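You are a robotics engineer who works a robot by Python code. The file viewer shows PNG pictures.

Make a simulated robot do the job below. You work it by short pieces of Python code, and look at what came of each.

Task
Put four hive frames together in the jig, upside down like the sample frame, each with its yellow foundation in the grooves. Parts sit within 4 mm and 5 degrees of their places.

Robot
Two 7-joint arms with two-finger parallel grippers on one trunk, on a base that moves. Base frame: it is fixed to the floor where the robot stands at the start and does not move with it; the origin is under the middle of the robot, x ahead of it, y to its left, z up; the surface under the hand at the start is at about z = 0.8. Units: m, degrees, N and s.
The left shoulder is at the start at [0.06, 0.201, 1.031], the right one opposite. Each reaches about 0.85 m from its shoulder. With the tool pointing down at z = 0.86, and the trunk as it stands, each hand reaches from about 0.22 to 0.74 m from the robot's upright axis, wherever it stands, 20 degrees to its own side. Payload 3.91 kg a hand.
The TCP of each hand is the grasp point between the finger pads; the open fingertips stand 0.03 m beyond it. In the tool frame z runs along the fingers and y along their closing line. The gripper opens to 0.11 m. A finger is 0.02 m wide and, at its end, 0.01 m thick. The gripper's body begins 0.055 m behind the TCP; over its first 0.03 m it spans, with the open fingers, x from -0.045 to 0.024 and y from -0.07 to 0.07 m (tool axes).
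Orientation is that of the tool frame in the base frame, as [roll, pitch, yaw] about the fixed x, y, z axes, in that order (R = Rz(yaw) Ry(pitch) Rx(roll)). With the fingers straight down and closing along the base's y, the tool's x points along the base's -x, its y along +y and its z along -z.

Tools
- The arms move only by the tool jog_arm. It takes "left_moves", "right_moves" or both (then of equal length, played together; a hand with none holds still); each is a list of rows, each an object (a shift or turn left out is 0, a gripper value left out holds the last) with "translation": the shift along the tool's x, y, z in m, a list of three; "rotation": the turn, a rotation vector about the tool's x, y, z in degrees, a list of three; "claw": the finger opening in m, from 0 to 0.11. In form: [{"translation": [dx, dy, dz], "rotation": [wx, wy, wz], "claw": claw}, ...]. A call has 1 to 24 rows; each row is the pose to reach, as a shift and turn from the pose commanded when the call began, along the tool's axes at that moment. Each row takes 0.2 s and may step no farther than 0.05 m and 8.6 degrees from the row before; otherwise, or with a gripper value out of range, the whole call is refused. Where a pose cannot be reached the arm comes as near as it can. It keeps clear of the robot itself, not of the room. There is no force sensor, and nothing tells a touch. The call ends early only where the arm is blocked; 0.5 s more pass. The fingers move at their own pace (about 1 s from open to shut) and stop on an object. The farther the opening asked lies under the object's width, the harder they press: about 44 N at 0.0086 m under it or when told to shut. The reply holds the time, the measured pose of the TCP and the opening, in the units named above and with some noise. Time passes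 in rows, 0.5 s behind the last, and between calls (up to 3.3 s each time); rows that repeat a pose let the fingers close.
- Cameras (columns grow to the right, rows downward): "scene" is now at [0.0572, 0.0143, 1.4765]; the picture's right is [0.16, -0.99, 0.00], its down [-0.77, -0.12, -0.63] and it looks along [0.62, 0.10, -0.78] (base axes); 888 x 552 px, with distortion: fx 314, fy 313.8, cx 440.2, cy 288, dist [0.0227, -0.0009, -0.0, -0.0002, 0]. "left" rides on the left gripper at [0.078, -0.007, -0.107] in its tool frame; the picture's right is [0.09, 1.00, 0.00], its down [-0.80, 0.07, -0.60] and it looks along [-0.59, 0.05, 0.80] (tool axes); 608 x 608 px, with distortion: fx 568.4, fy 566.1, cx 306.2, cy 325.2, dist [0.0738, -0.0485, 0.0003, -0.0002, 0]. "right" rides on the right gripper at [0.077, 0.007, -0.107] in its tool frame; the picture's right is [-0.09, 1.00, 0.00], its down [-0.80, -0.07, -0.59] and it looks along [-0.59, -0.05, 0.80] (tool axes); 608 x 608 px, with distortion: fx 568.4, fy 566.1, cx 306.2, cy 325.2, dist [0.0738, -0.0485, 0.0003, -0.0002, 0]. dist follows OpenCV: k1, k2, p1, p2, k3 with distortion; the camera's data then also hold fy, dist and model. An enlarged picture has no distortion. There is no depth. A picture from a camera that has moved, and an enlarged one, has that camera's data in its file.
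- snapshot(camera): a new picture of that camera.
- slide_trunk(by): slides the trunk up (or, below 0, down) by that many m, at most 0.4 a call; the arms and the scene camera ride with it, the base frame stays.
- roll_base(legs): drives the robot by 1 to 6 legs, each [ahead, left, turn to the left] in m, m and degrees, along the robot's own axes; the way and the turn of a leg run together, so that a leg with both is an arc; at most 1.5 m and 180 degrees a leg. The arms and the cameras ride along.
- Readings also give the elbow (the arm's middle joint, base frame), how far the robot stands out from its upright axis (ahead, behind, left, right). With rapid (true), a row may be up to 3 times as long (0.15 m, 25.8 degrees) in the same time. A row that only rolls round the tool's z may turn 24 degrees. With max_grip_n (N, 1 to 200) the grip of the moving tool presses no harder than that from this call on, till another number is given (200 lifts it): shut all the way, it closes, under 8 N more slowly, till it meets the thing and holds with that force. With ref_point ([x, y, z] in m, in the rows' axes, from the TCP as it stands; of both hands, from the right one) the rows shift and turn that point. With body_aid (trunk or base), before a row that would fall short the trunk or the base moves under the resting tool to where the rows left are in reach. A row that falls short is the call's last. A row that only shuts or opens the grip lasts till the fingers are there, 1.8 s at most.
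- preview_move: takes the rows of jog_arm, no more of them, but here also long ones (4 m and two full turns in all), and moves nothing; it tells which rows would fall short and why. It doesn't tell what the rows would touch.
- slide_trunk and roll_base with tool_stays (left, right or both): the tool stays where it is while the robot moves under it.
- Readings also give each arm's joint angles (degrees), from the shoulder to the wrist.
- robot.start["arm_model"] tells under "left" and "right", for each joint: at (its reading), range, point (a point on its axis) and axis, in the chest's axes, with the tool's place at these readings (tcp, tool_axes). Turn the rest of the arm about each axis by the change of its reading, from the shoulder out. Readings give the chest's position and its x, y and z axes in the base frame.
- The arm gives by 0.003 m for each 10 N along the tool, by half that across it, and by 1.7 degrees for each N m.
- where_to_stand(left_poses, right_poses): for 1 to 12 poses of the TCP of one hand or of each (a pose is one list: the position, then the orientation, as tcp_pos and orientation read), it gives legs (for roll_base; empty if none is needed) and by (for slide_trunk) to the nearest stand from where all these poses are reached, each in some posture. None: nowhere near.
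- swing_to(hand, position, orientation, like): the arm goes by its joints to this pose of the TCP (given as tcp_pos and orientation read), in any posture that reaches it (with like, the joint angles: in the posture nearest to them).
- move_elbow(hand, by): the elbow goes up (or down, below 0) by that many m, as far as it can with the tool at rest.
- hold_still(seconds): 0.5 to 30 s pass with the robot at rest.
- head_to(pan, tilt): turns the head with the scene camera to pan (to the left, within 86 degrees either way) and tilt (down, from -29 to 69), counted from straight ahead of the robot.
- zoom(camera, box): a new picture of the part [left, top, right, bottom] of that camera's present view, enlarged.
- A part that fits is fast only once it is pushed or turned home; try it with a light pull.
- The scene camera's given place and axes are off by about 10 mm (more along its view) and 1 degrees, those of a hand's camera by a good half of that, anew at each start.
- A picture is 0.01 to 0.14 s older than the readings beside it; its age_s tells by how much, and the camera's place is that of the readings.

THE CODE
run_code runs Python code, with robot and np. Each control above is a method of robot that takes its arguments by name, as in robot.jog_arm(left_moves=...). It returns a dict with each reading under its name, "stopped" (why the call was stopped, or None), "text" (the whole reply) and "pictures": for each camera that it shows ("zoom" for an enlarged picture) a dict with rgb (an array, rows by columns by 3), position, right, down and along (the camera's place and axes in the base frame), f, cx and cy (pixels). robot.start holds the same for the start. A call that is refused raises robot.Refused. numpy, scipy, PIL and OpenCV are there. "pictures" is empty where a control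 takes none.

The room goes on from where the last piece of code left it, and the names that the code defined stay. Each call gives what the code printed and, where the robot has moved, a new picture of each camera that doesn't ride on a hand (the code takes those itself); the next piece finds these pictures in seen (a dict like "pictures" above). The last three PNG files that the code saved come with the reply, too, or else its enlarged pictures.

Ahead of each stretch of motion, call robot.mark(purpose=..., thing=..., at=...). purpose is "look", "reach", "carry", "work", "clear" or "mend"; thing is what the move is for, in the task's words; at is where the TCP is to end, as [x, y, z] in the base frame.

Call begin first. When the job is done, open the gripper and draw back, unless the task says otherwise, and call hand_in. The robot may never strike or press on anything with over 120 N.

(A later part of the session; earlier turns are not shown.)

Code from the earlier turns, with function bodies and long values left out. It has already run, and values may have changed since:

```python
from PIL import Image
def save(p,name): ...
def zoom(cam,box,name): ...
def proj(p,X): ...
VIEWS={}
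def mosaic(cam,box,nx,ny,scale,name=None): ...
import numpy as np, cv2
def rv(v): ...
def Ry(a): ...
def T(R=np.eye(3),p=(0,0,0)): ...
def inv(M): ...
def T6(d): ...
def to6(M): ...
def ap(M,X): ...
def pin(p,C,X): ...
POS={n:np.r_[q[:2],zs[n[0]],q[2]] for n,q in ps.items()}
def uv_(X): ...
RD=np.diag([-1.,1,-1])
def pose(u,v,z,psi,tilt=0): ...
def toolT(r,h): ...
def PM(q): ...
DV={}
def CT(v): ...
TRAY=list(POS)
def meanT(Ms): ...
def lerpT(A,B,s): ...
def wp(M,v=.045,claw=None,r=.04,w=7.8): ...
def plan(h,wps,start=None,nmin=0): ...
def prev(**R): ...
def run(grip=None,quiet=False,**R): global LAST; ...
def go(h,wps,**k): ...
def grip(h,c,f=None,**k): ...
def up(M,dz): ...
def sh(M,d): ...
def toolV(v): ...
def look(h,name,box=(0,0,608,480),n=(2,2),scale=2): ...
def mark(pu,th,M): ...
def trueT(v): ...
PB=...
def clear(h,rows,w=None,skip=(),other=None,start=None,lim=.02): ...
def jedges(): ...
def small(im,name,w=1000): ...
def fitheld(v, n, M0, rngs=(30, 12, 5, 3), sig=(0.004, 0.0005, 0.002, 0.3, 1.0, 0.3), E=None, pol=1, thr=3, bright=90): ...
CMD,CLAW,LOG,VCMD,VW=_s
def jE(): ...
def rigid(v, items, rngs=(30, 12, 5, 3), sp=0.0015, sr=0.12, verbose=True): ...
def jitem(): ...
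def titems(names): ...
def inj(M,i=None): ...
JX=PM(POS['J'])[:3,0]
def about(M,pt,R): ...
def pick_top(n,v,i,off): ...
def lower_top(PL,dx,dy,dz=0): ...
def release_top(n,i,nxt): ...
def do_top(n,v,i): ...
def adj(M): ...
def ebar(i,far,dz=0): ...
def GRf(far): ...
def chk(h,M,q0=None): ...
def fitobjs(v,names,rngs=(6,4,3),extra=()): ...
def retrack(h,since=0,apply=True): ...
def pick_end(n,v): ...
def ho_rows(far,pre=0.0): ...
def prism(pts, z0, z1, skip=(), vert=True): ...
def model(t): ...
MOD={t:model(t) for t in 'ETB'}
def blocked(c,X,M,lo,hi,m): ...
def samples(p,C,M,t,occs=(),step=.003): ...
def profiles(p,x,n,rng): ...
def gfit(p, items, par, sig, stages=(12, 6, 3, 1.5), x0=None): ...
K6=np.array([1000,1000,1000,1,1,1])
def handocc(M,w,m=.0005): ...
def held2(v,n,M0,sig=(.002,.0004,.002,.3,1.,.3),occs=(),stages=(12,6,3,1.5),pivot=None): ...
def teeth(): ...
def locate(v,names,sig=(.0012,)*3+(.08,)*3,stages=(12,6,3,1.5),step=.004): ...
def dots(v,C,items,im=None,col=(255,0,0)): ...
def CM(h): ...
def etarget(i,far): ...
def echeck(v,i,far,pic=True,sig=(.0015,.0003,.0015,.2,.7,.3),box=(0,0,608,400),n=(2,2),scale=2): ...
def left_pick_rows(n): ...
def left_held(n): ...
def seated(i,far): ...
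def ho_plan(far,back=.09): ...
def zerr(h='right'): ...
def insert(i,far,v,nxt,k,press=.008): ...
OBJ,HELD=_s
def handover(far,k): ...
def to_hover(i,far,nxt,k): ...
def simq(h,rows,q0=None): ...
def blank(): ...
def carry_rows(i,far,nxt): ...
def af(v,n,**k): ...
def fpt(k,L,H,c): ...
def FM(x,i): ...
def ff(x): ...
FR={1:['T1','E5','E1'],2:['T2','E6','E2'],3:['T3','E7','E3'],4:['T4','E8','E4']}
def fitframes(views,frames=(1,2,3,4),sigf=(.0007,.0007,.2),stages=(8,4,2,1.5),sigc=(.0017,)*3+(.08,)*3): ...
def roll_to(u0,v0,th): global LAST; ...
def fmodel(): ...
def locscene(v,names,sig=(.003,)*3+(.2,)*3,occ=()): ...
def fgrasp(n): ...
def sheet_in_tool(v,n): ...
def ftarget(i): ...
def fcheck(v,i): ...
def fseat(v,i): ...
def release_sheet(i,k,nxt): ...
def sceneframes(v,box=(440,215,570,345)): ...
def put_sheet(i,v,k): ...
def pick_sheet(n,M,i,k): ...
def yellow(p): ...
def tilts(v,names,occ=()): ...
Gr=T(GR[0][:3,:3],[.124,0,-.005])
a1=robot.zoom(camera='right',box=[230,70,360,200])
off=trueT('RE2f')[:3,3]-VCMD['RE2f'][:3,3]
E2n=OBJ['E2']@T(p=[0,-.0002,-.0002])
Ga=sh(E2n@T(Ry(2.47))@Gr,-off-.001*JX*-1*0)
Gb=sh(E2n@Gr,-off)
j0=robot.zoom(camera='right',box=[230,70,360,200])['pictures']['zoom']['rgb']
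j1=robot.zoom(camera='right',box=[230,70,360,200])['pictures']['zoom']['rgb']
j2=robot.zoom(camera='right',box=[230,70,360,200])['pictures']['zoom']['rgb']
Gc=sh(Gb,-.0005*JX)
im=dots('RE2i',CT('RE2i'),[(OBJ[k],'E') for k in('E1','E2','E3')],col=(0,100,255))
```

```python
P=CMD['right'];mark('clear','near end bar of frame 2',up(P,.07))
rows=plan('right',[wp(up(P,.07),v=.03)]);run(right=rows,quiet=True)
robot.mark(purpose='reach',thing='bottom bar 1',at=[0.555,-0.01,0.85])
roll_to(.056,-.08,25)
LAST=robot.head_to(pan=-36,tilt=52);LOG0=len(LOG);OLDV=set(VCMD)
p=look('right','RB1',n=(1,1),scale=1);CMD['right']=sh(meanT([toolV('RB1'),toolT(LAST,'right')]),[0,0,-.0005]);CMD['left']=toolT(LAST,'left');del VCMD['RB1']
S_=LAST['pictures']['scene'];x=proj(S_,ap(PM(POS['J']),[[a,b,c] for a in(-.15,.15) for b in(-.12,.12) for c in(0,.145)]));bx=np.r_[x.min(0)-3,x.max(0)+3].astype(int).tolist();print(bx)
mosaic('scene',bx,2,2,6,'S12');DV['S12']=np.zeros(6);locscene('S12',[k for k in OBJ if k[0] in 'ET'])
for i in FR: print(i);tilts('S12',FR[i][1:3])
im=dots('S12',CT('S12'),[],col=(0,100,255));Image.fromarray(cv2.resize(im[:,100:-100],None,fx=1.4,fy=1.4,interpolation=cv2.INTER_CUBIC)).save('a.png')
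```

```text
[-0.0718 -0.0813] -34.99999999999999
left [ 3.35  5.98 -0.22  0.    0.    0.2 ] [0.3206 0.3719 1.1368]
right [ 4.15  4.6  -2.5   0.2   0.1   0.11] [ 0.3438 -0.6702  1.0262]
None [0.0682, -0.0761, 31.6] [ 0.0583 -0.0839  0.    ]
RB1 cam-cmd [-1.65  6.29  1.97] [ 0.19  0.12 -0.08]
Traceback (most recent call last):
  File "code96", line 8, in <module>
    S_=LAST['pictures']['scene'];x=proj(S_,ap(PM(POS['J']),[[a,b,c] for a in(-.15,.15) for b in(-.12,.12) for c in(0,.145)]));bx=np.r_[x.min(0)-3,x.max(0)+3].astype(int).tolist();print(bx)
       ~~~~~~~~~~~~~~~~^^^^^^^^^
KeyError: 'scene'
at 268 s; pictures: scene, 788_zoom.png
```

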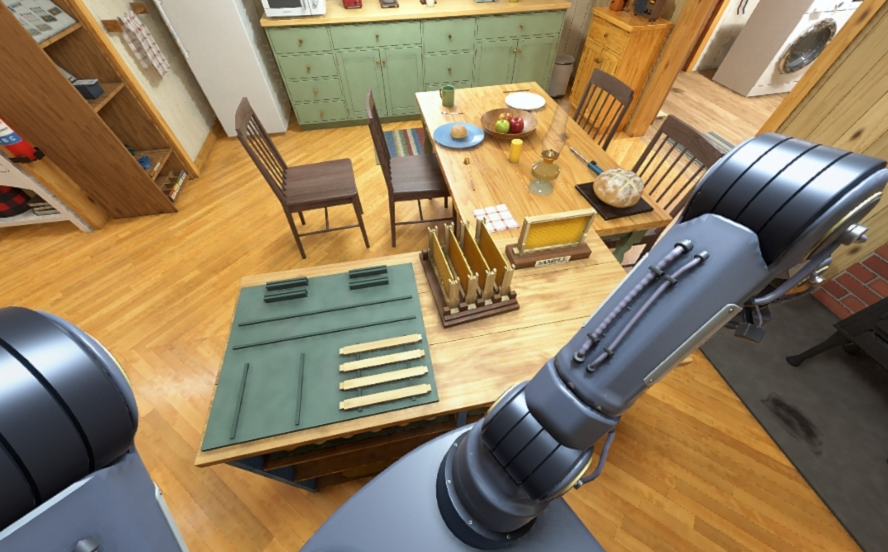

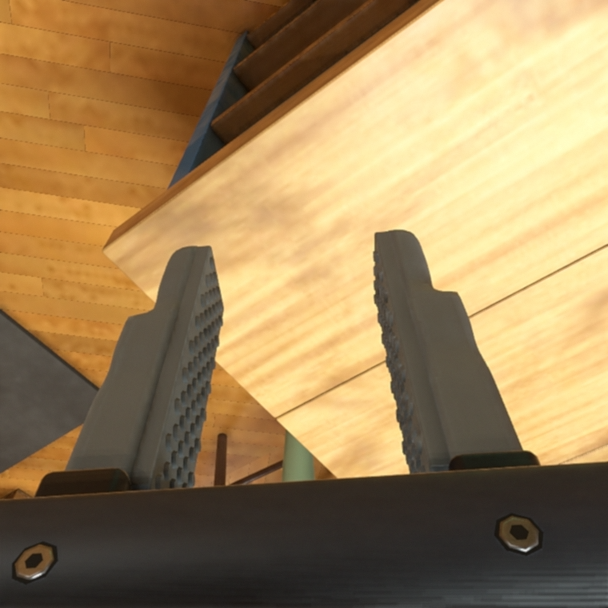

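```python
mosaic('scene',[412,210,525,332],2,2,6,'S12');DV['S12']=np.zeros(6);locscene('S12',[k for k in OBJ if k[0] in 'ET'])
for i in FR: print(i);tilts('S12',FR[i][1:3])
def sheets(v):
    p=VIEWS[v];C=CT(v)
    for i in FR:
        for n in FR[i]:
            if n[0] in 'FB':
                P0,nr=samples(p,C,OBJ[n],n[0],teeth()+[(M,lo,hi,.001) for k,M in OBJ.items() if k!=n for lo,hi in PB[k[0]]],.003)
                x,sd_,k,q=gfit(p,[(P0,nr,lambda x:pin(p,C,ap(OBJ[n]@T6(x),P0)))],None,(.001,.0004,.002,.1,.7,.15));print(i,n,np.round(x*K6,2),'sd',np.round(sd_*K6,2),k,round(q,2))
sheets('S12')
im=dots('S12',CT('S12'),[],col=(0,100,255));h_,w_=im.shape[:2];Image.fromarray(cv2.resize(im[:,w_//2-340:w_//2+340],None,fx=1.8,fy=1.8,interpolation=cv2.INTER_CUBIC)).save('a.png')
```

```text
S12 [-0.66 -0.41 -1.12 -0.07  0.06  0.03] 971 0.89
1
E5 top shift (up,across,inward) [ 0.12 -0.35 -0.4 ] [ 0.13 -0.21  0.    0.01  0.19 -0.07] sd [0.29 0.46 0.17] 169 0.92
E1 top shift (up,across,inward) [ 0.01  0.47 -0.06] [ 0.01  0.17 -0.06  0.04 -0.    0.14] sd [0.29 0.34 0.18] 144 0.88
2
E6 top shift (up,across,inward) [ 0.23 -0.02 -1.61] [ 0.3   0.03 -0.1  -0.02  0.72 -0.02] sd [0.3  0.45 0.19] 155 0.94
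E2 top shift (up,across,inward) [-0.2  -0.28 -0.01] [-0.2  -0.1  -0.07  0.   -0.03 -0.09] sd [0.29 0.33 0.19] 143 0.92
3
E7 top shift (up,across,inward) [ 0.03 -0.01 -0.14] [ 0.04 -0.01 -0.01 -0.03  0.06  0.  ] sd [0.3  0.44 0.21] 135 0.91
E3 top shift (up,across,inward) [-0.13 -0.1   0.04] [-0.14 -0.   -0.09 -0.01 -0.06 -0.05] sd [0.29 0.32 0.2 ] 145 0.92
4
E8 top shift (up,across,inward) [ 0.04 -0.14 -0.23] [ 0.05 -0.07  0.02 -0.01  0.12 -0.03] sd [0.3  0.44 0.23] 125 0.96
E4 top shift (up,across,inward) [0.01 0.08 0.55] [-0.02 -0.04 -0.   -0.01 -0.26  0.06] sd [0.29 0.31 0.21] 141 0.95
1 F2 [-0.02 -0.27  1.8  -0.    0.12  0.01] sd [1.   0.33 1.25 0.1  0.55 0.13] 62 0.97
2 F1 [ 0.01 -0.12  1.18  0.   -0.13 -0.01] sd [0.99 0.35 1.05 0.1  0.5  0.13] 62 0.97
3 F4 [-0.03 -0.07  0.77  0.01  0.02  0.01] sd [0.87 0.33 0.8  0.1  0.42 0.14] 65 0.94
4 F3 [-0.13 -0.17  1.68 -0.   -0.06 -0.02] sd [0.86 0.35 0.72 0.1  0.38 0.14] 63 0.96
at 268 s; pictures: a.png
```

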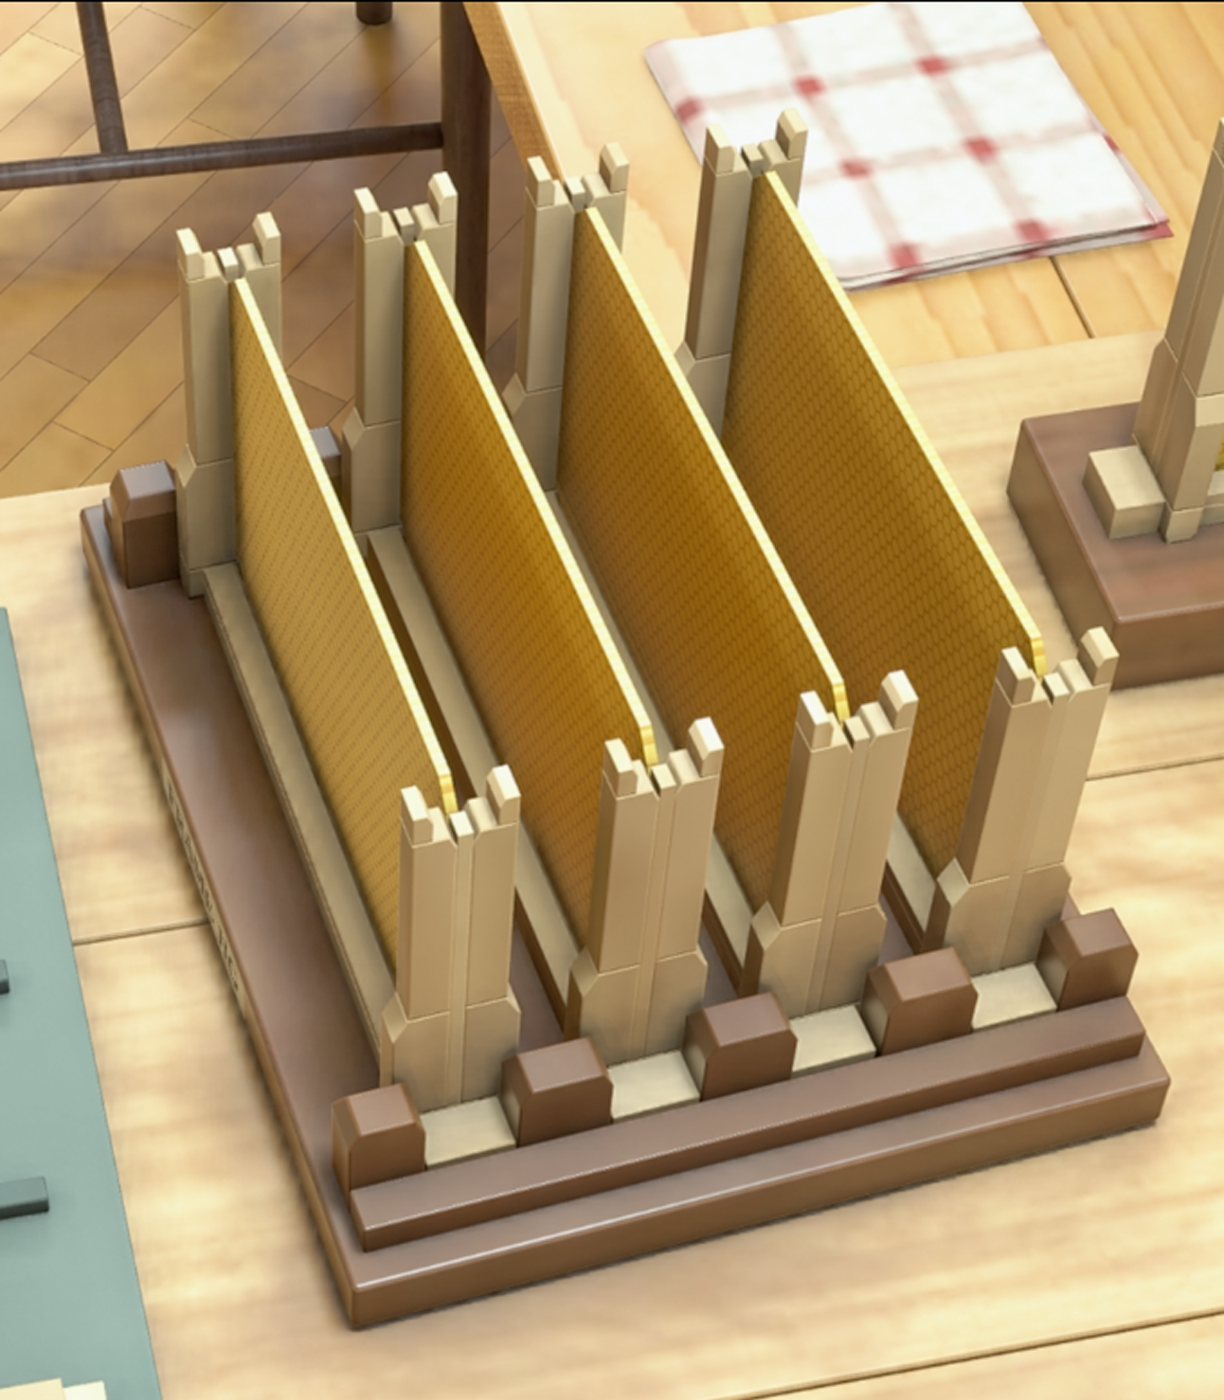

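```python
for i in FR:
    n=FR[i][3];OBJ[n]=up(OBJ[n],.0015)
GB=T(RD,[-.06,0,.022])
def bhover(n): return up(OBJ[n]@GB,.05)
def bfind(n):
    v='R'+n;look('right',v);locate(v,[k for k in TRAY if k[0]=='B']);Mh=held2(v,n,inv(trueT(v))@OBJ[n],sig=(.0008,.0006,.0002,.03,.03,.3));print(np.round(to6(Mh@GB)*K6,2));return v,Mh
H=bhover('B4');mark('reach','bottom bar 1',up(H,-.05))
rows=plan('right',[wp(pose(.42,-.40,1.03,30),r=.1,claw=.036),wp(up(H,.07),r=.05),wp(H,v=.03)]);print(len(rows),clear('right',rows,lim=.04));t=prev(right=rows);assert 'every row' in t,t
run(right=rows);v,Mh=bfind('B4');small(dots(v,CM('right'),[(Mh,'B')])[:600],'a.png',800)
```

```text
19 {}
right t 273.1 uvz [ 0.5487 -0.0754  0.9009] err [-1.   2.2  0.3] [-0.1  0.2  0. ] w 0.0363 [20.0, 47.6, 23.7, 106.9, -59.8, 44.6, -19.0]
RB4 cam-cmd [-1.69  0.74  1.5 ] [-0.01  0.09  0.09]
RB4 dv [-0.55 -0.45  0.16  0.02 -0.01 -0.01] sd [0.24 0.25 0.15] n 156 q0.95 true-cmd [-1.14  0.39  1.08] [0.   0.11 0.09]
RB4 held B4 [-0.01  0.    0.   -0.   -0.    0.01] sd [0.08 0.06 0.19 0.03 0.03 0.05] n 70 q0.96
[ 0.28 -1.13 51.09 -0.   -0.11 -0.08]
at 273 s; pictures: scene, a.png
```

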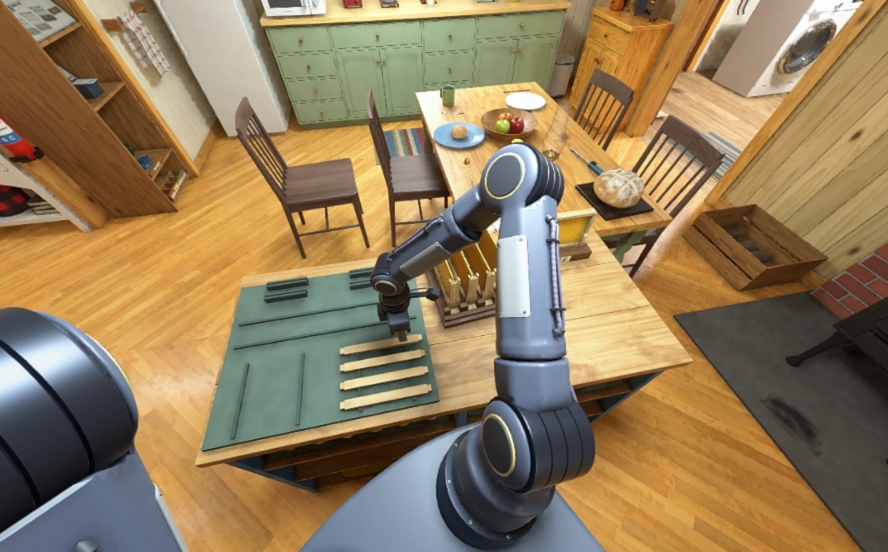

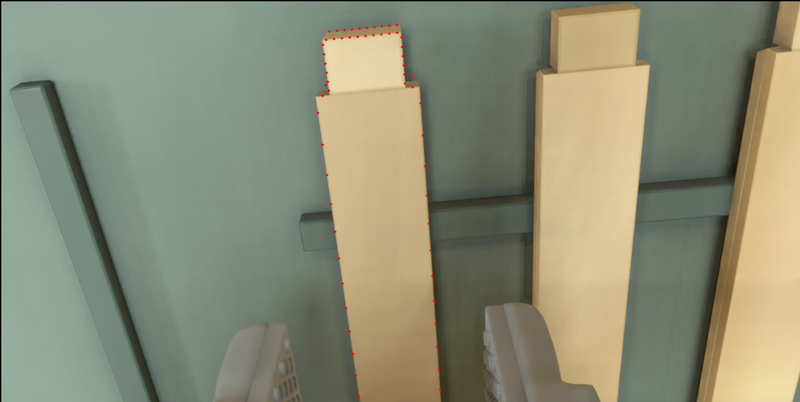

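```python
def btarget(i): return OBJ[f'T{i}']@T(p=[0,0,.126])
def bpose(i,M,dx=0,dy=0,dz=0,pitch=0):
    B=btarget(i);piv=ap(B,[-.0996,0,-.01]);return sh(about(B@inv(M),piv,rv(B[:3,1]*np.radians(-pitch))),B[:3,:3]@[dx,dy,dz])
def pick_bottom(n,v,Mh,i,k,off):
    G=OBJ[n]@GB;Gc=T(G[:3,:3],(CMD['right']@Mh@GB)[:3,3])
    go('right',[wp(up(Gc,.025),v=.03,r=.01),wp(Gc,v=.02)],quiet=True);grip('right',.01,quiet=True)
    assert .019<LAST['right_width']<.023,LAST['right_width']
    look('right',v+'g');M=held2(v+'g',n,inv(GB),sig=(.002,.0002,.0015,.05,.25,.1));HELD['right']=(n,M);TRAY.remove(n);del OBJ[n]
    H=sh(bpose(i,M,dx=.0025,dz=.015,pitch=3),-off);mark('carry','bottom bar %d'%k,bpose(i,M));ug,vg,_=uv_(Gc[:3,3])
    rows=plan('right',[wp(up(Gc,.12),r=.06),wp(pose(ug*.6+.25,-.13,1.035,62),r=.05),wp(up(H,.035),r=.03),wp(H,v=.015)]);c=clear('right',rows,w=.022,lim=.02);print(len(rows),c)
    assert all(x[0]>12 or x[1]>=len(rows)-1 or x[1]==1 for x in c.values());t=prev(right=rows);assert 'every row' in t,t
    run(right=rows)
def bcheck(v,i,pic=True):
    look('right',v,n=(3,2),scale=3,box=(0,0,608,400));n,M=HELD['right'];M=held2(v,n,M,sig=(.0007,.0002,.001,.05,.25,.1));HELD['right']=(n,M)
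    locate(v,[k for k in OBJ if k[0] in 'ETB' and k not in TRAY]);p=VIEWS[v];C=CT(v);e=FR[i][2];Bw=trueT(v)@M
    oc=teeth()+[(Mo,lo,hi,.001) for k,Mo in OBJ.items() if k!=e for lo,hi in PB[k[0]]]+handocc(trueT(v),VW[v],.002)+[(Bw,lo,hi,.0005) for lo,hi in MOD['B'][2]]
    P0,nr=samples(p,C,OBJ[e],'E',oc,.002)
    x,sd_,kk,q=gfit(p,[(P0,nr,lambda x:pin(p,C,ap(OBJ[e]@T6(x),P0)))],None,(.0003,.0004,.0004,.3,.5,.3));Ew=OBJ[e]@T6(x)
    Fi=inv(OBJ[f'T{i}']);fk_=ap(Fi@Ew,[.121,0,0])*1000;bs=ap(Fi@Bw,[[-.0996,0,-.01],[.0996,0,-.01]])*1000
    print('fork inner face',np.round(fk_,2),kk,round(q,2),'shoulders',np.round(bs,2).tolist(),'roll',round(to6(Fi@Bw)[3],2))
    if pic:
        im=dots(v,C,[(Ew,'E')],col=(0,100,255));im=dots(v,C,[(Bw,'B')],im=im);Image.fromarray(im[:620,150:1550]).save('a.png')
    return fk_,bs
pick_bottom('B4',v,Mh,4,1,np.zeros(3));fk_,bs=bcheck('Rb1',4)
```

```text
RB4g cam-cmd [-0.86  1.05  3.08] [-0.12  0.09  0.13]
RB4g held B4 [-0.45 -0.04  0.37  0.   -0.11  0.07] sd [0.12 0.05 0.41 0.05 0.22 0.05] n 52 q0.83
16 {'B4-E4': (4.5, 16), 'B4-mat': (12.0, 1), 'B4-F3': (12.2, 16), 'hand-mat': (14.4, 1), 'B4-E8': (15.6, 16), 'hand-B3': (17.2, 1), 'hand-F3': (18.7, 16)}
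right t 279.1 uvz [ 0.6815 -0.3862  1.0003] err [-0.6 -1.1  0.7] [ 0.1 -0.   0.1] w 0.0212 [46.9, 32.5, 13.2, 79.6, -27.0, 56.0, -4.8]
Rb1 cam-cmd [-1.11 -1.81  1.71] [ 0.03 -0.03  0.02]
Rb1 held B4 [ 0.03 -0.   -0.03  0.   -0.08  0.03] sd [0.13 0.05 0.42 0.05 0.22 0.07] n 44 q0.82
Rb1 dv [-0.67 -0.95  1.73 -0.01  0.05  0.12] sd [0.14 0.19 0.19] n 116 q0.63 true-cmd [-0.72 -2.37 -0.21] [-0.07 -0.05  0.09]
fork inner face [-99.6   -0.14 121.03] 70 0.79 shoulders [[-97.98, -2.18, 130.73], [100.92, -2.6, 141.61]] roll 0.08
at 279 s; pictures: scene, a.png
```

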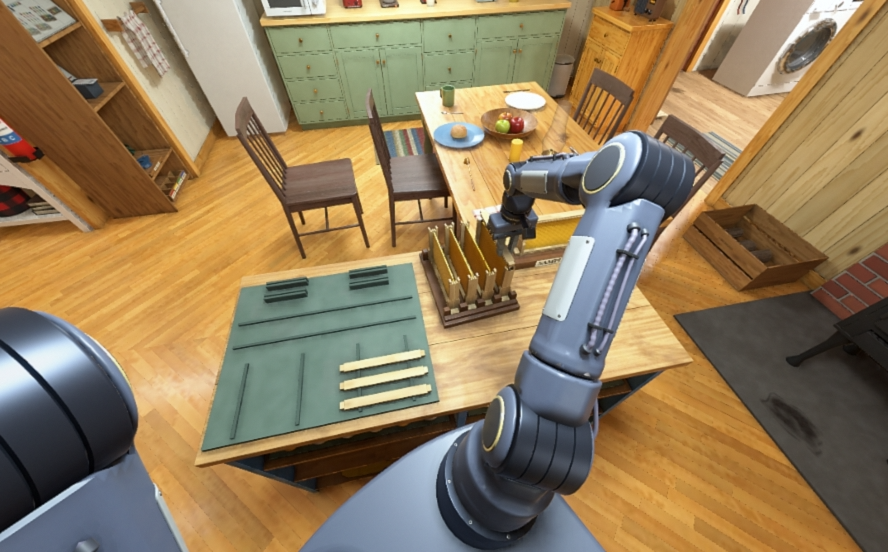

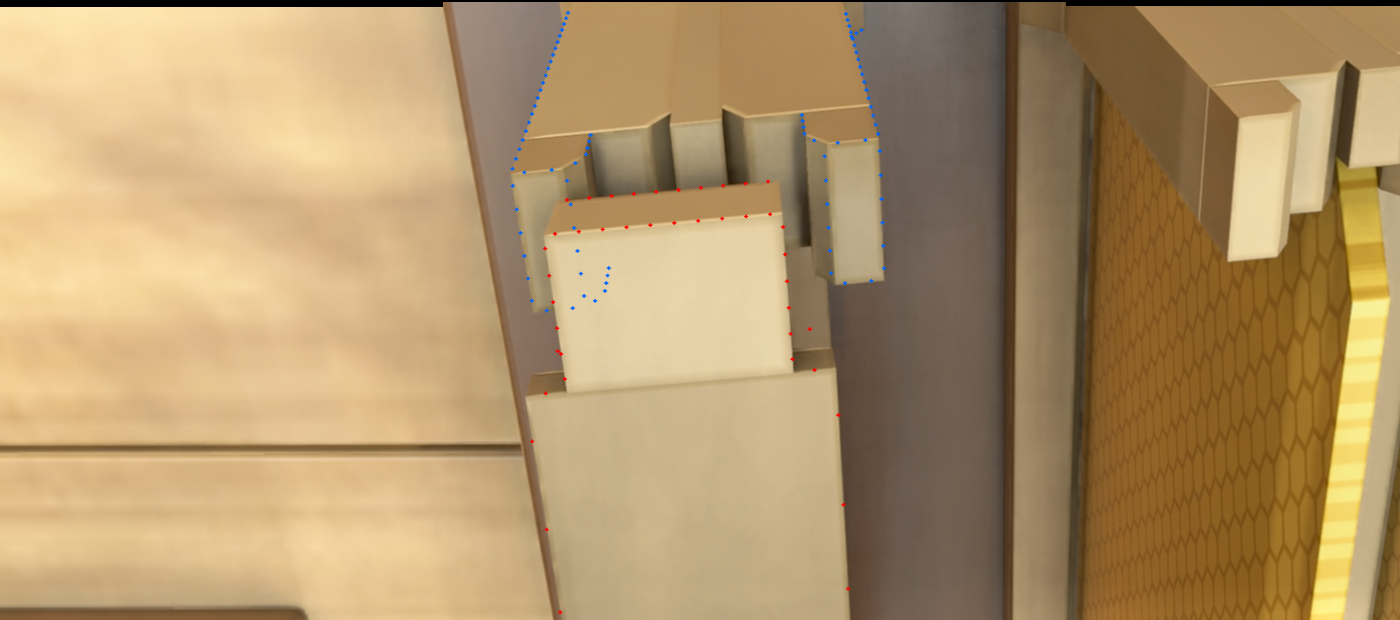

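```python
import inspect
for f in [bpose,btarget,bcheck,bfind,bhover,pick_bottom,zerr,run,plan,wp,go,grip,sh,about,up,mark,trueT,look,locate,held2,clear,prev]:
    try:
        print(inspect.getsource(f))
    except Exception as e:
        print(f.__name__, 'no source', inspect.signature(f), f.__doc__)
blank()
```

```text
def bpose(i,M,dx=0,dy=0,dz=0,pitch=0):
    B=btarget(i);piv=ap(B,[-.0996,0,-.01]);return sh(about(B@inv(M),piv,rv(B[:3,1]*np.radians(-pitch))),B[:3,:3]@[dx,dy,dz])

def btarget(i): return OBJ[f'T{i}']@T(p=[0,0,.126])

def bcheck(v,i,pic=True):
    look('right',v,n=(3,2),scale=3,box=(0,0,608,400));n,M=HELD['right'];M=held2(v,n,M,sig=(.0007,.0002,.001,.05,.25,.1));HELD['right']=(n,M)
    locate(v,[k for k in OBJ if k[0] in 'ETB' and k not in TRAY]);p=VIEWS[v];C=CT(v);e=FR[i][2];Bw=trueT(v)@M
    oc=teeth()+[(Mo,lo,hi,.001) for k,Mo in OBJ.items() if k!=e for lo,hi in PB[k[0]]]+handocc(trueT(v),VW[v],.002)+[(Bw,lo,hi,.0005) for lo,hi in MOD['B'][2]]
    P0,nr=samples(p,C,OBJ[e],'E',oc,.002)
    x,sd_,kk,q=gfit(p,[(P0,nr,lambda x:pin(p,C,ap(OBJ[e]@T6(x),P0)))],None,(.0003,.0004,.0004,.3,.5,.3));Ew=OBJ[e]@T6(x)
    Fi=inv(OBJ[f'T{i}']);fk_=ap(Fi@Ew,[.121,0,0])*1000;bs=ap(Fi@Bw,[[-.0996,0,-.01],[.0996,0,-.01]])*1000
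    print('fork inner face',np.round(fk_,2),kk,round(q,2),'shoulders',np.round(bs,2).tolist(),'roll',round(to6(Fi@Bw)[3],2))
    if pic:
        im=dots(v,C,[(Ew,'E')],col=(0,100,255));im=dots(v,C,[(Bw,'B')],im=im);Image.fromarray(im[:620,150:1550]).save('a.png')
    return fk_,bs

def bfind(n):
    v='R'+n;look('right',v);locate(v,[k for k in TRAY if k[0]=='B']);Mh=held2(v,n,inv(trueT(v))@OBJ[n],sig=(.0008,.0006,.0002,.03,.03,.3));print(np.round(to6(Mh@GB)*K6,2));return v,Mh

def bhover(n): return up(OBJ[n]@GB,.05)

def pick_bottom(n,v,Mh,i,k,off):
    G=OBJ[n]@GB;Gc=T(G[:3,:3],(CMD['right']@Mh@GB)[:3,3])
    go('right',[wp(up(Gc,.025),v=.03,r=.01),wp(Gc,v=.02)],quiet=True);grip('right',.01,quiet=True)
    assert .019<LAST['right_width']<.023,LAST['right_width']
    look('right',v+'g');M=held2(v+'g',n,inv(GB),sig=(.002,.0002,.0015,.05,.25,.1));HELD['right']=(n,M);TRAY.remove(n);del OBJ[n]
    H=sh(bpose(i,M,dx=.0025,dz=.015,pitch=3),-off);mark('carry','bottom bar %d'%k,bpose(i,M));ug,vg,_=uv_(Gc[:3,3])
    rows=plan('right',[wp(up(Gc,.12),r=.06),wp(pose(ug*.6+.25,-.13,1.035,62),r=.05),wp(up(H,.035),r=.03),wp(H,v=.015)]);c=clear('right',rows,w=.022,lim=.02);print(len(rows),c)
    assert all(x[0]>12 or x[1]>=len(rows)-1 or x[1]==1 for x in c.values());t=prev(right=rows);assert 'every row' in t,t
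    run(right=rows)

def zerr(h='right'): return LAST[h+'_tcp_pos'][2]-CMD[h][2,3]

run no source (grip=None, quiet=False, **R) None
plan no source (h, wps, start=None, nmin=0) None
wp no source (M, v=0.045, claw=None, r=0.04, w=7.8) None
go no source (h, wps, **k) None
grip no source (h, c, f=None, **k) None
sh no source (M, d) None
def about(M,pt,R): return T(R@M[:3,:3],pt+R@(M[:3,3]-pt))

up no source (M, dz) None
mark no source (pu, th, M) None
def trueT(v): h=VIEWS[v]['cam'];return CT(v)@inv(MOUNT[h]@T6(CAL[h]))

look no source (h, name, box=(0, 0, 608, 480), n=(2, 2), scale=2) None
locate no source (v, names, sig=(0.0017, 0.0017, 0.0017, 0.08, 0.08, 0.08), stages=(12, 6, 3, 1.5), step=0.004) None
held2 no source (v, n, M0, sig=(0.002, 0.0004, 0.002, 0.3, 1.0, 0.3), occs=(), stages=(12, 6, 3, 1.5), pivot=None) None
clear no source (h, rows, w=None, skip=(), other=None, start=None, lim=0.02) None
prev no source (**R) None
at 279 s; pictures: a.png
```

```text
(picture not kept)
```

```python
n,M=HELD['right'];print(n,np.round(to6(M@GB)*K6,2));print(np.round(GB,4))
v='Rb1';off=trueT(v)[:3,3]-VCMD[v][:3,3];print(off*1000)
print(np.round(to6(inv(VCMD[v])@CMD['right'])*K6,3))
Fi=inv(OBJ['T4'])
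print('cmd bar',np.round(to6(Fi@CMD['right']@M)*K6,2))
print('true bar',np.round(to6(Fi@trueT(v)@M)*K6,2))
for e in FR[4]: print(e,np.round(to6(Fi@OBJ[e])*K6,2))
print(PB['E']);print(PB['B']);print(PB['F'])
print({k:LAST[k] for k in LAST if k not in('text','pictures')})
fk_,bs=bcheck('Rb1b',4)
```

```text
B4 [-0.42 -0.04  0.34  0.   -0.19  0.1 ]
[[-1.     0.     0.    -0.06 ]
 [ 0.     1.     0.     0.   ]
 [ 0.     0.    -1.     0.022]
 [ 0.     0.     0.     1.   ]]
[-0.4259 -2.4399 -0.2141]
[ 0.  0. -0. -0.  0. -0.]
cmd bar [  1.83  -0.04 146.31   0.    -3.08  -0.03]
true bar [  0.92  -2.4  146.15   0.08  -3.13  -0.12]
T4 [-0.  0.  0.  0.  0. -0.]
E8 [100.05  -0.     0.    -0.   -90.     0.  ]
E4 [-100.05    0.      0.   -127.28    0.   -127.28]
F3 [ -0.     0.   118.84   0.     0.    -0.  ]
[((-0.014, -0.0176, -0.01), (0.043, 0.0176, 0)), ((0.043, -0.0136, -0.01), (0.126, 0.0136, 0))]
[((-0.11, -0.011, -0.01), (0.11, 0.011, 0))]
[((np.float64(-0.10238893562588243), -0.0015, np.float64(-0.12134185959127837)), (np.float64(0.10238893562588243), 0.0015, 0))]
{'stopped': None, 'time_s': 279.1, 'left_tcp_pos': [0.2686, 0.4137, 1.137], 'left_orientation': [180.0, 0.1, -168.2], 'left_width': 0.0497, 'left_joint angles': [-52.6, 44.3, -92.9, 98.0, -150.2, -72.3, 117.8], 'left_elbow': [0.181, 0.1281, 1.4391], 'right_tcp_pos': [0.724, -0.299, 1.0003], 'right_orientation': [-179.9, 2.9, -168.0], 'right_width': 0.0212, 'right_joint angles': [46.9, 32.5, 13.2, 79.6, -27.0, 56.0, -4.8], 'right_elbow': [0.4429, -0.3365, 1.365], "right joints allow a turn about the tool's z of": [230.0, -180.0], 'trunk travel left (down, up)': [-0.589, 0.001], 'robot x, y, heading': [0.0682, -0.0761, 31.7], 'stands out': [0.485, 0.287, 0.368, 0.598], 'chest position': [0.0693, -0.0718, 1.1439], 'chest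 axes': [[0.8512, 0.5248, -0.0018], [-0.5248, 0.8512, 0.001], [0.0021, 0.0001, 1.0]], 'head pan, tilt': [-35.9, 52.0]}
Rb1b cam-cmd [-1.11 -1.81  1.71] [ 0.03 -0.03  0.02]
Rb1b held B4 [ 0.02 -0.   -0.01 -0.   -0.06  0.01] sd [0.13 0.05 0.42 0.05 0.22 0.07] n 44 q0.83
Rb1b dv [-0.66 -0.97  1.73 -0.02  0.04  0.11] sd [0.14 0.19 0.19] n 116 q0.63 true-cmd [-0.73 -2.36 -0.22] [-0.07 -0.06  0.09]
fork inner face [-99.6   -0.14 121.03] 70 0.79 shoulders [[-97.97, -2.17, 130.69], [100.92, -2.62, 141.81]] roll 0.07
at 279 s; pictures: a.png
```

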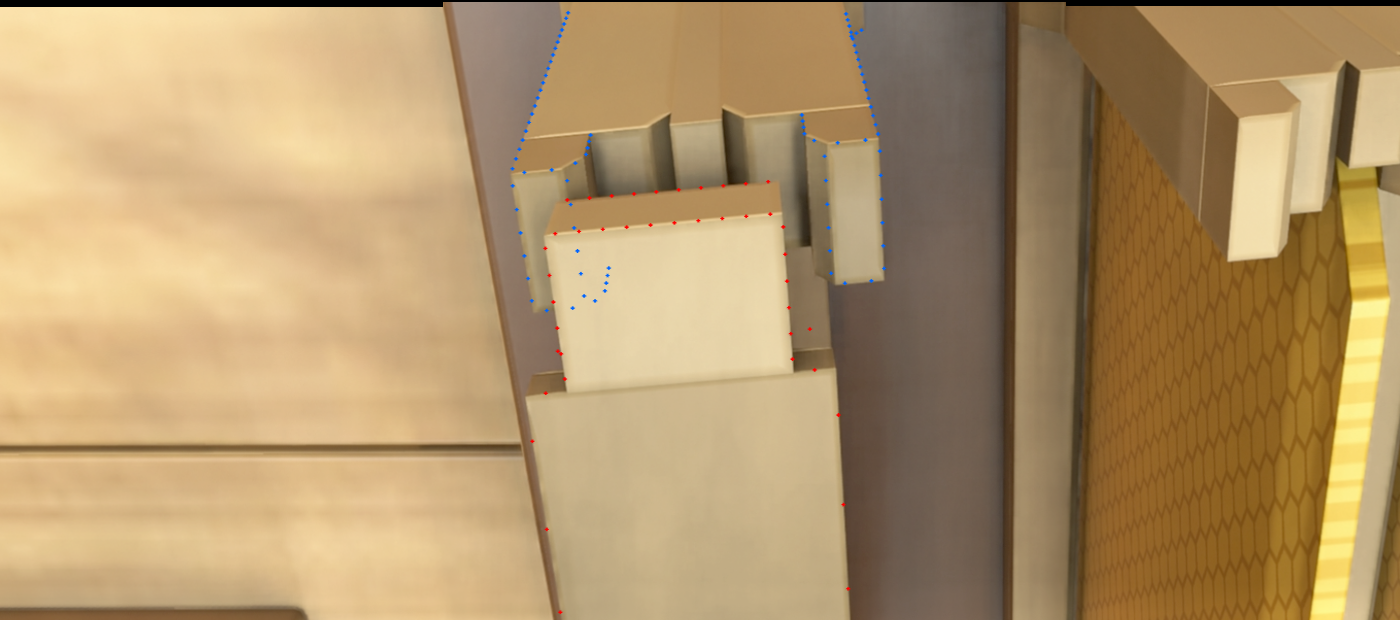

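```python
print(MOD['B'][2]);print(MOD['E'][2])
i=4;n,M=HELD['right'];v='Rb1b';off=trueT(v)[:3,3]-VCMD[v][:3,3]
def bp(dx=0,dy=0,dz=0,pitch=0): return sh(bpose(i,M,dx,dy,dz,pitch),-off)
P1=bp(.0018,0,.0135,3);P2=bp(.0018,0,.005,3)
print(np.round(to6(inv(CMD['right'])@P1)*K6,2))
mark('carry','bottom bar 4',bpose(i,M))
go('right',[wp(P1,v=.003,r=0.0005),wp(P2,v=.004)],quiet=True);print(zerr())
fk_,bs=bcheck('Rb2',4)
```

```text
[((np.float64(-0.09962018885106888), np.float64(-0.01104949879595049), -0.01), (np.float64(0.09962018885106888), np.float64(0.01104949879595049), 0)), ((np.float64(-0.11011800990870912), np.float64(-0.008054391218755815), -0.01), (np.float64(0.11011800990870912), np.float64(0.008054391218755815), 0))]
[((0, np.float64(-0.017554102537212218), -0.01), (0.036, np.float64(0.017554102537212218), 0)), ((0.036, np.float64(-0.013553191434770774), -0.01), (0.116, np.float64(0.013553191434770774), 0)), ((-0.0118, np.float64(-0.017554102537212218), -0.01), (0, np.float64(-0.008240823384775678), 0)), ((-0.0118, np.float64(0.008240823384775678), -0.01), (0, np.float64(0.017554102537212218), 0)), ((0.116, np.float64(-0.013553191434770774), -0.01), (0.126, -0.0085, 0)), ((0.116, 0.0085, -0.01), (0.126, np.float64(0.013553191434770774), 0))]
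[-0.22  2.29  1.34 -0.    0.14 -0.04]
0.0029525359177533517
Rb2 cam-cmd [-1.56  0.67  3.59] [ 0.02 -0.14  0.07]
Rb2 held B4 [-0.    0.02  0.08 -0.   -0.01 -0.01] sd [0.13 0.05 0.42 0.05 0.22 0.07] n 44 q0.84
Rb2 dv [-2.86  0.6  -0.48 -0.05 -0.08  0.07] sd [0.14 0.24 0.3 ] n 124 q0.56 true-cmd [-1.31 -2.38  4.41] [ 0.04 -0.19  0.18]
fork inner face [-99.85  -0.08 121.09] 78 0.56 shoulders [[-98.25, 0.14, 125.41], [100.63, -0.44, 136.53]] roll -0.04
at 280 s; pictures: scene, a.png
```

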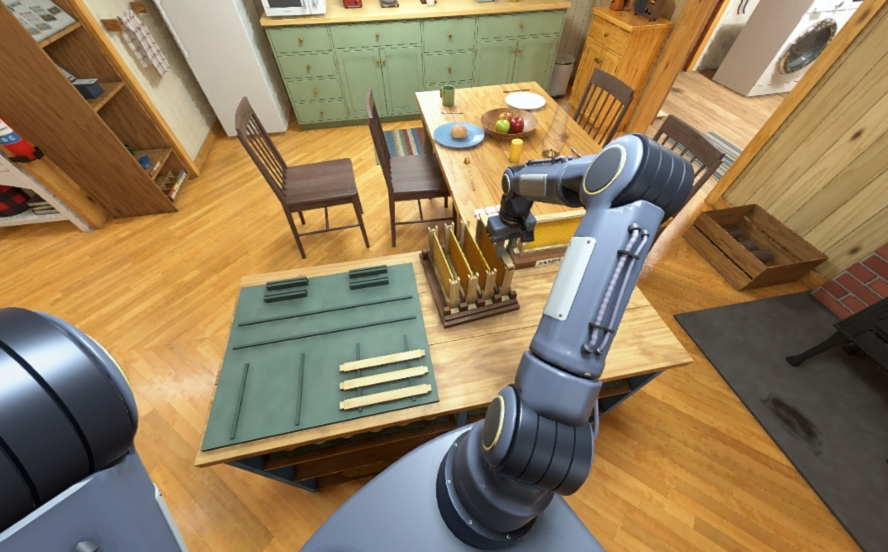

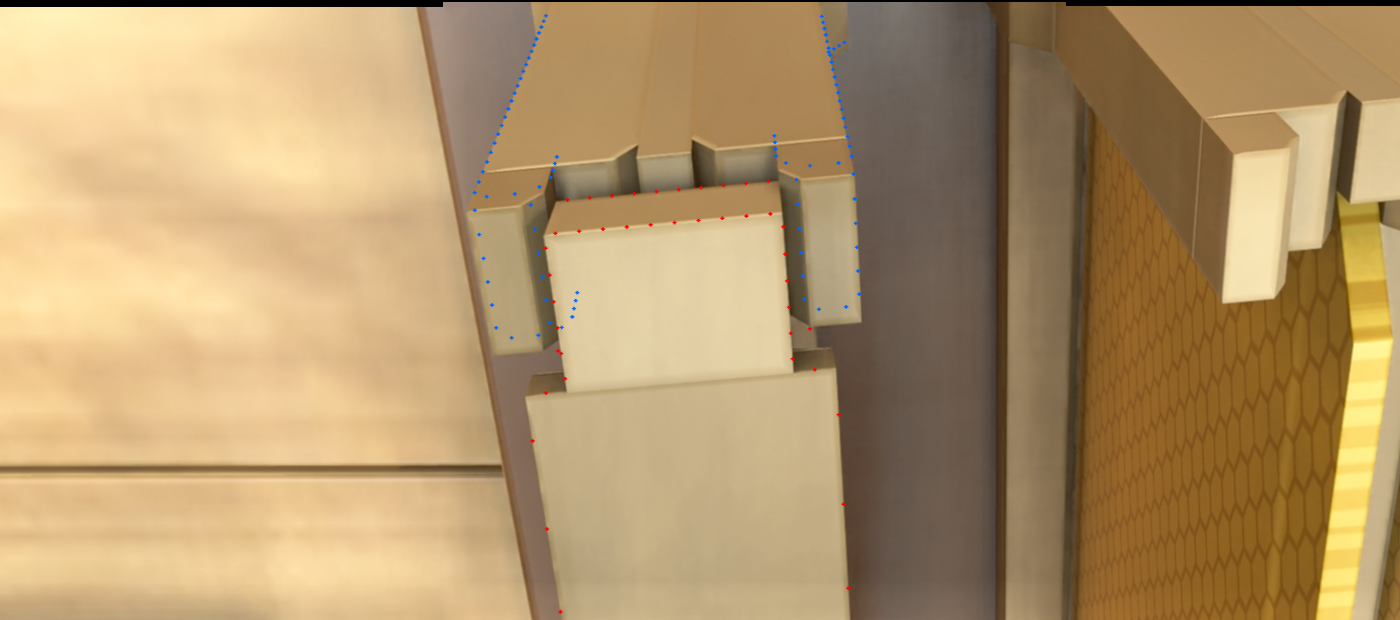

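```python
def forkfit(v,i,pic=True,starts=(-.003,-.0015,0,.0015,.003)):
    n,M=HELD['right'];p=VIEWS[v];C=CT(v);e=FR[i][2];Bw=trueT(v)@M
    res=[]
    for dz in starts:
        E0=up(OBJ[e],dz)
        oc=teeth()+[(up(Mo,dz),lo,hi,.001) for k,Mo in OBJ.items() if k!=e for lo,hi in PB[k[0]]]+handocc(trueT(v),VW[v],.002)+[(Bw,lo,hi,.0005) for lo,hi in MOD['B'][2]]
        P0,nr=samples(p,C,E0,'E',oc,.001)
        sel=ap(inv(E0),P0)[:,0]>.09 if False else P0[:,0]>.085
        P0,nr=P0[sel],nr[sel]
        x,sd_,kk,q=gfit(p,[(P0,nr,lambda x:pin(p,C,ap(E0@T(p=[.121,0,0])@T6(x)@T(p=[-.121,0,0]),P0)))],None,(.003,.002,.002,.3,.5,.3))
        Ew=E0@T(p=[.121,0,0])@T6(x)@T(p=[-.121,0,0]);res.append((kk,q,Ew,len(P0),sd_))
        Fi=inv(OBJ[f'T{i}']);print(dz,kk,len(P0),round(q,2),np.round(ap(Fi@Ew,[.121,0,0])*1000,2),np.round(sd_[:3]*1000,2))
    kk,q,Ew,_,_=max(res,key=lambda r:r[0]-20*r[1])
    if pic:
        im=dots(v,C,[(Ew,'E')],col=(0,100,255));im=dots(v,C,[(Bw,'B')],im=im);Image.fromarray(im[:620,150:1550]).save('a.png')
    return Ew,Bw
Ew,Bw=forkfit('Rb2',4)
```

```text
-0.003 97 97 0.63 [-99.88  -0.15 124.95] [0.34 0.04 0.08]
-0.0015 98 98 0.66 [-99.93  -0.14 124.94] [0.33 0.04 0.08]
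0 98 98 0.69 [-99.93  -0.12 124.9 ] [0.32 0.04 0.08]
0.0015 104 104 0.69 [-99.93  -0.12 124.89] [0.3  0.04 0.08]
0.003 105 105 0.72 [-99.98  -0.12 125.05] [0.29 0.03 0.07]
at 280 s; pictures: a.png
```

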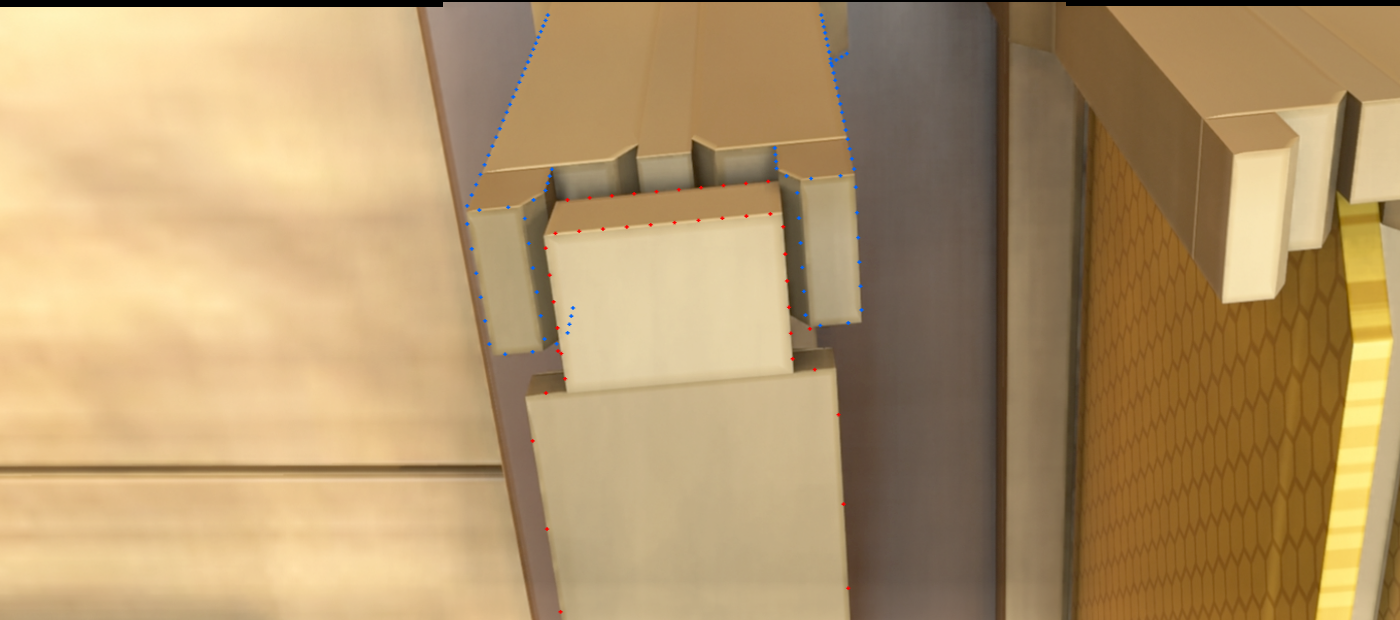

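```python
rows=[(bp(-.0008,0,.005,2.9),None),(bp(-.0009,0,.0045,2.3),None),(bp(-.0009,0,.004,1.5),None),(bp(-.0009,0,.003,.7),None),(bp(-.0007,0,.0015,.1),None),(bp(-.0004,0,-.0003,-.1),None)]
run(right=rows,quiet=True);print(zerr(),LAST['right_orientation'])
look('right','Rb3',n=(3,2),scale=3,box=(0,0,608,400));n,M_=HELD['right'];M2=held2('Rb3',n,M_,sig=(.001,.0002,.001,.05,.6,.1));HELD['right']=(n,M2)
DV['Rb3']=np.zeros(6)
Ew,Bw=forkfit('Rb3',4,starts=(0,.002))
print('bar in fork frame',np.round(ap(inv(Ew),ap(Bw,[[-.0996,0,-.01],[.0996,0,-.01]]))*1000,2))
mosaic('scene',[412,210,525,332],2,2,6,'S13');Image.fromarray(VIEWS['S13']['rgb']).save('b.png')
```

```text
0.0012283179044607628 [179.8, 0.0, -168.0]
Rb3 cam-cmd [-1.74  0.17  2.52] [-0.31 -0.3   0.04]
Rb3 held B4 [ 0.04 -0.01 -0.07  0.   -0.13  0.01] sd [0.17 0.05 0.43 0.05 0.38 0.07] n 44 q0.78
0 78 78 0.78 [-100.67    2.65  123.22] [0.31 0.04 0.08]
0.002 79 79 0.72 [-100.4     2.63  123.53] [0.32 0.05 0.09]
bar in fork frame [[115.59  -0.18  -0.16]
 [117.38   0.14 199.04]]
at 282 s; pictures: scene, a.png, b.png
```

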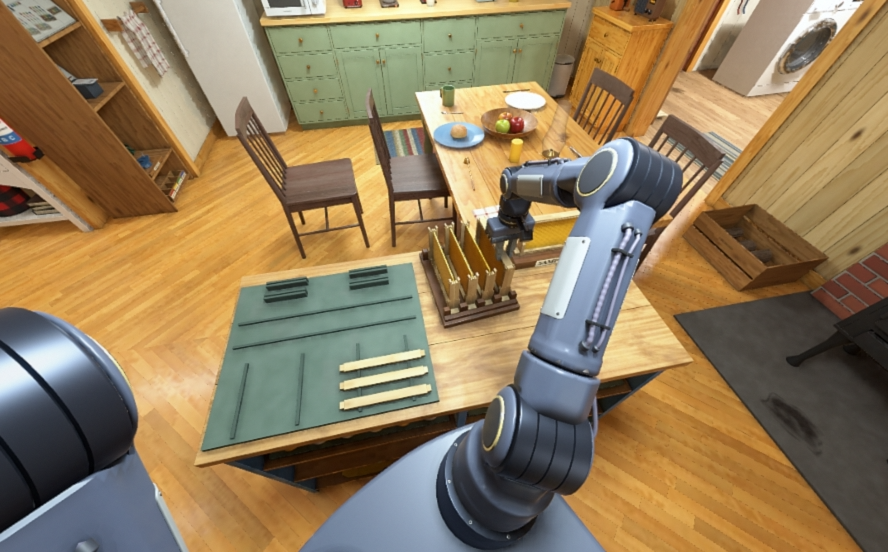

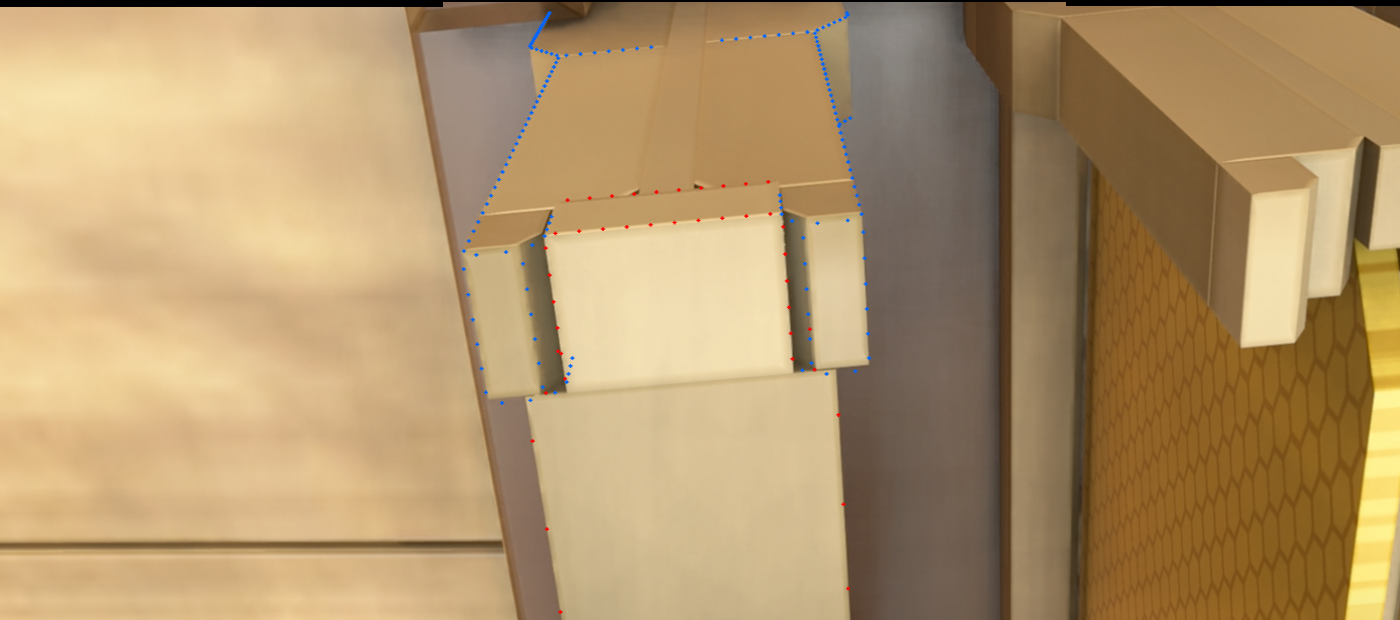

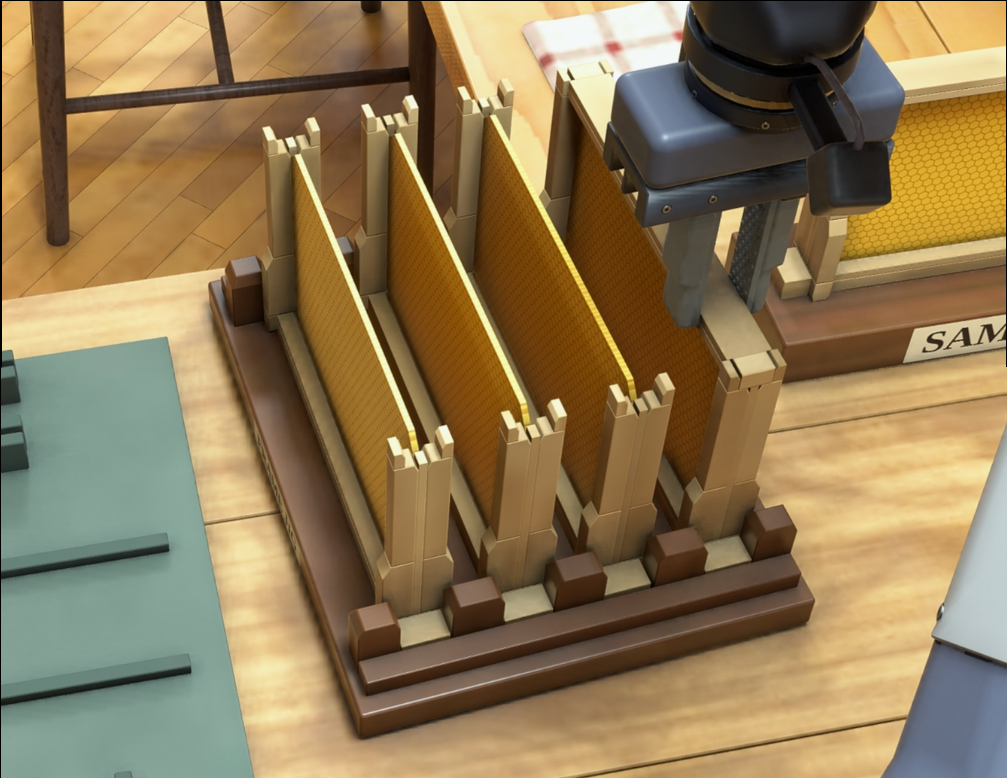

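```python
z=robot.zoom(camera='scene',box=[466,212,492,236])['pictures']['zoom'];Image.fromarray(z['rgb']).save('a.png')
z=robot.snapshot(camera='right')['pictures']['right'];Image.fromarray(z['rgb']).save('b.png')
```

```text
at 282 s; pictures: a.png, b.png
```

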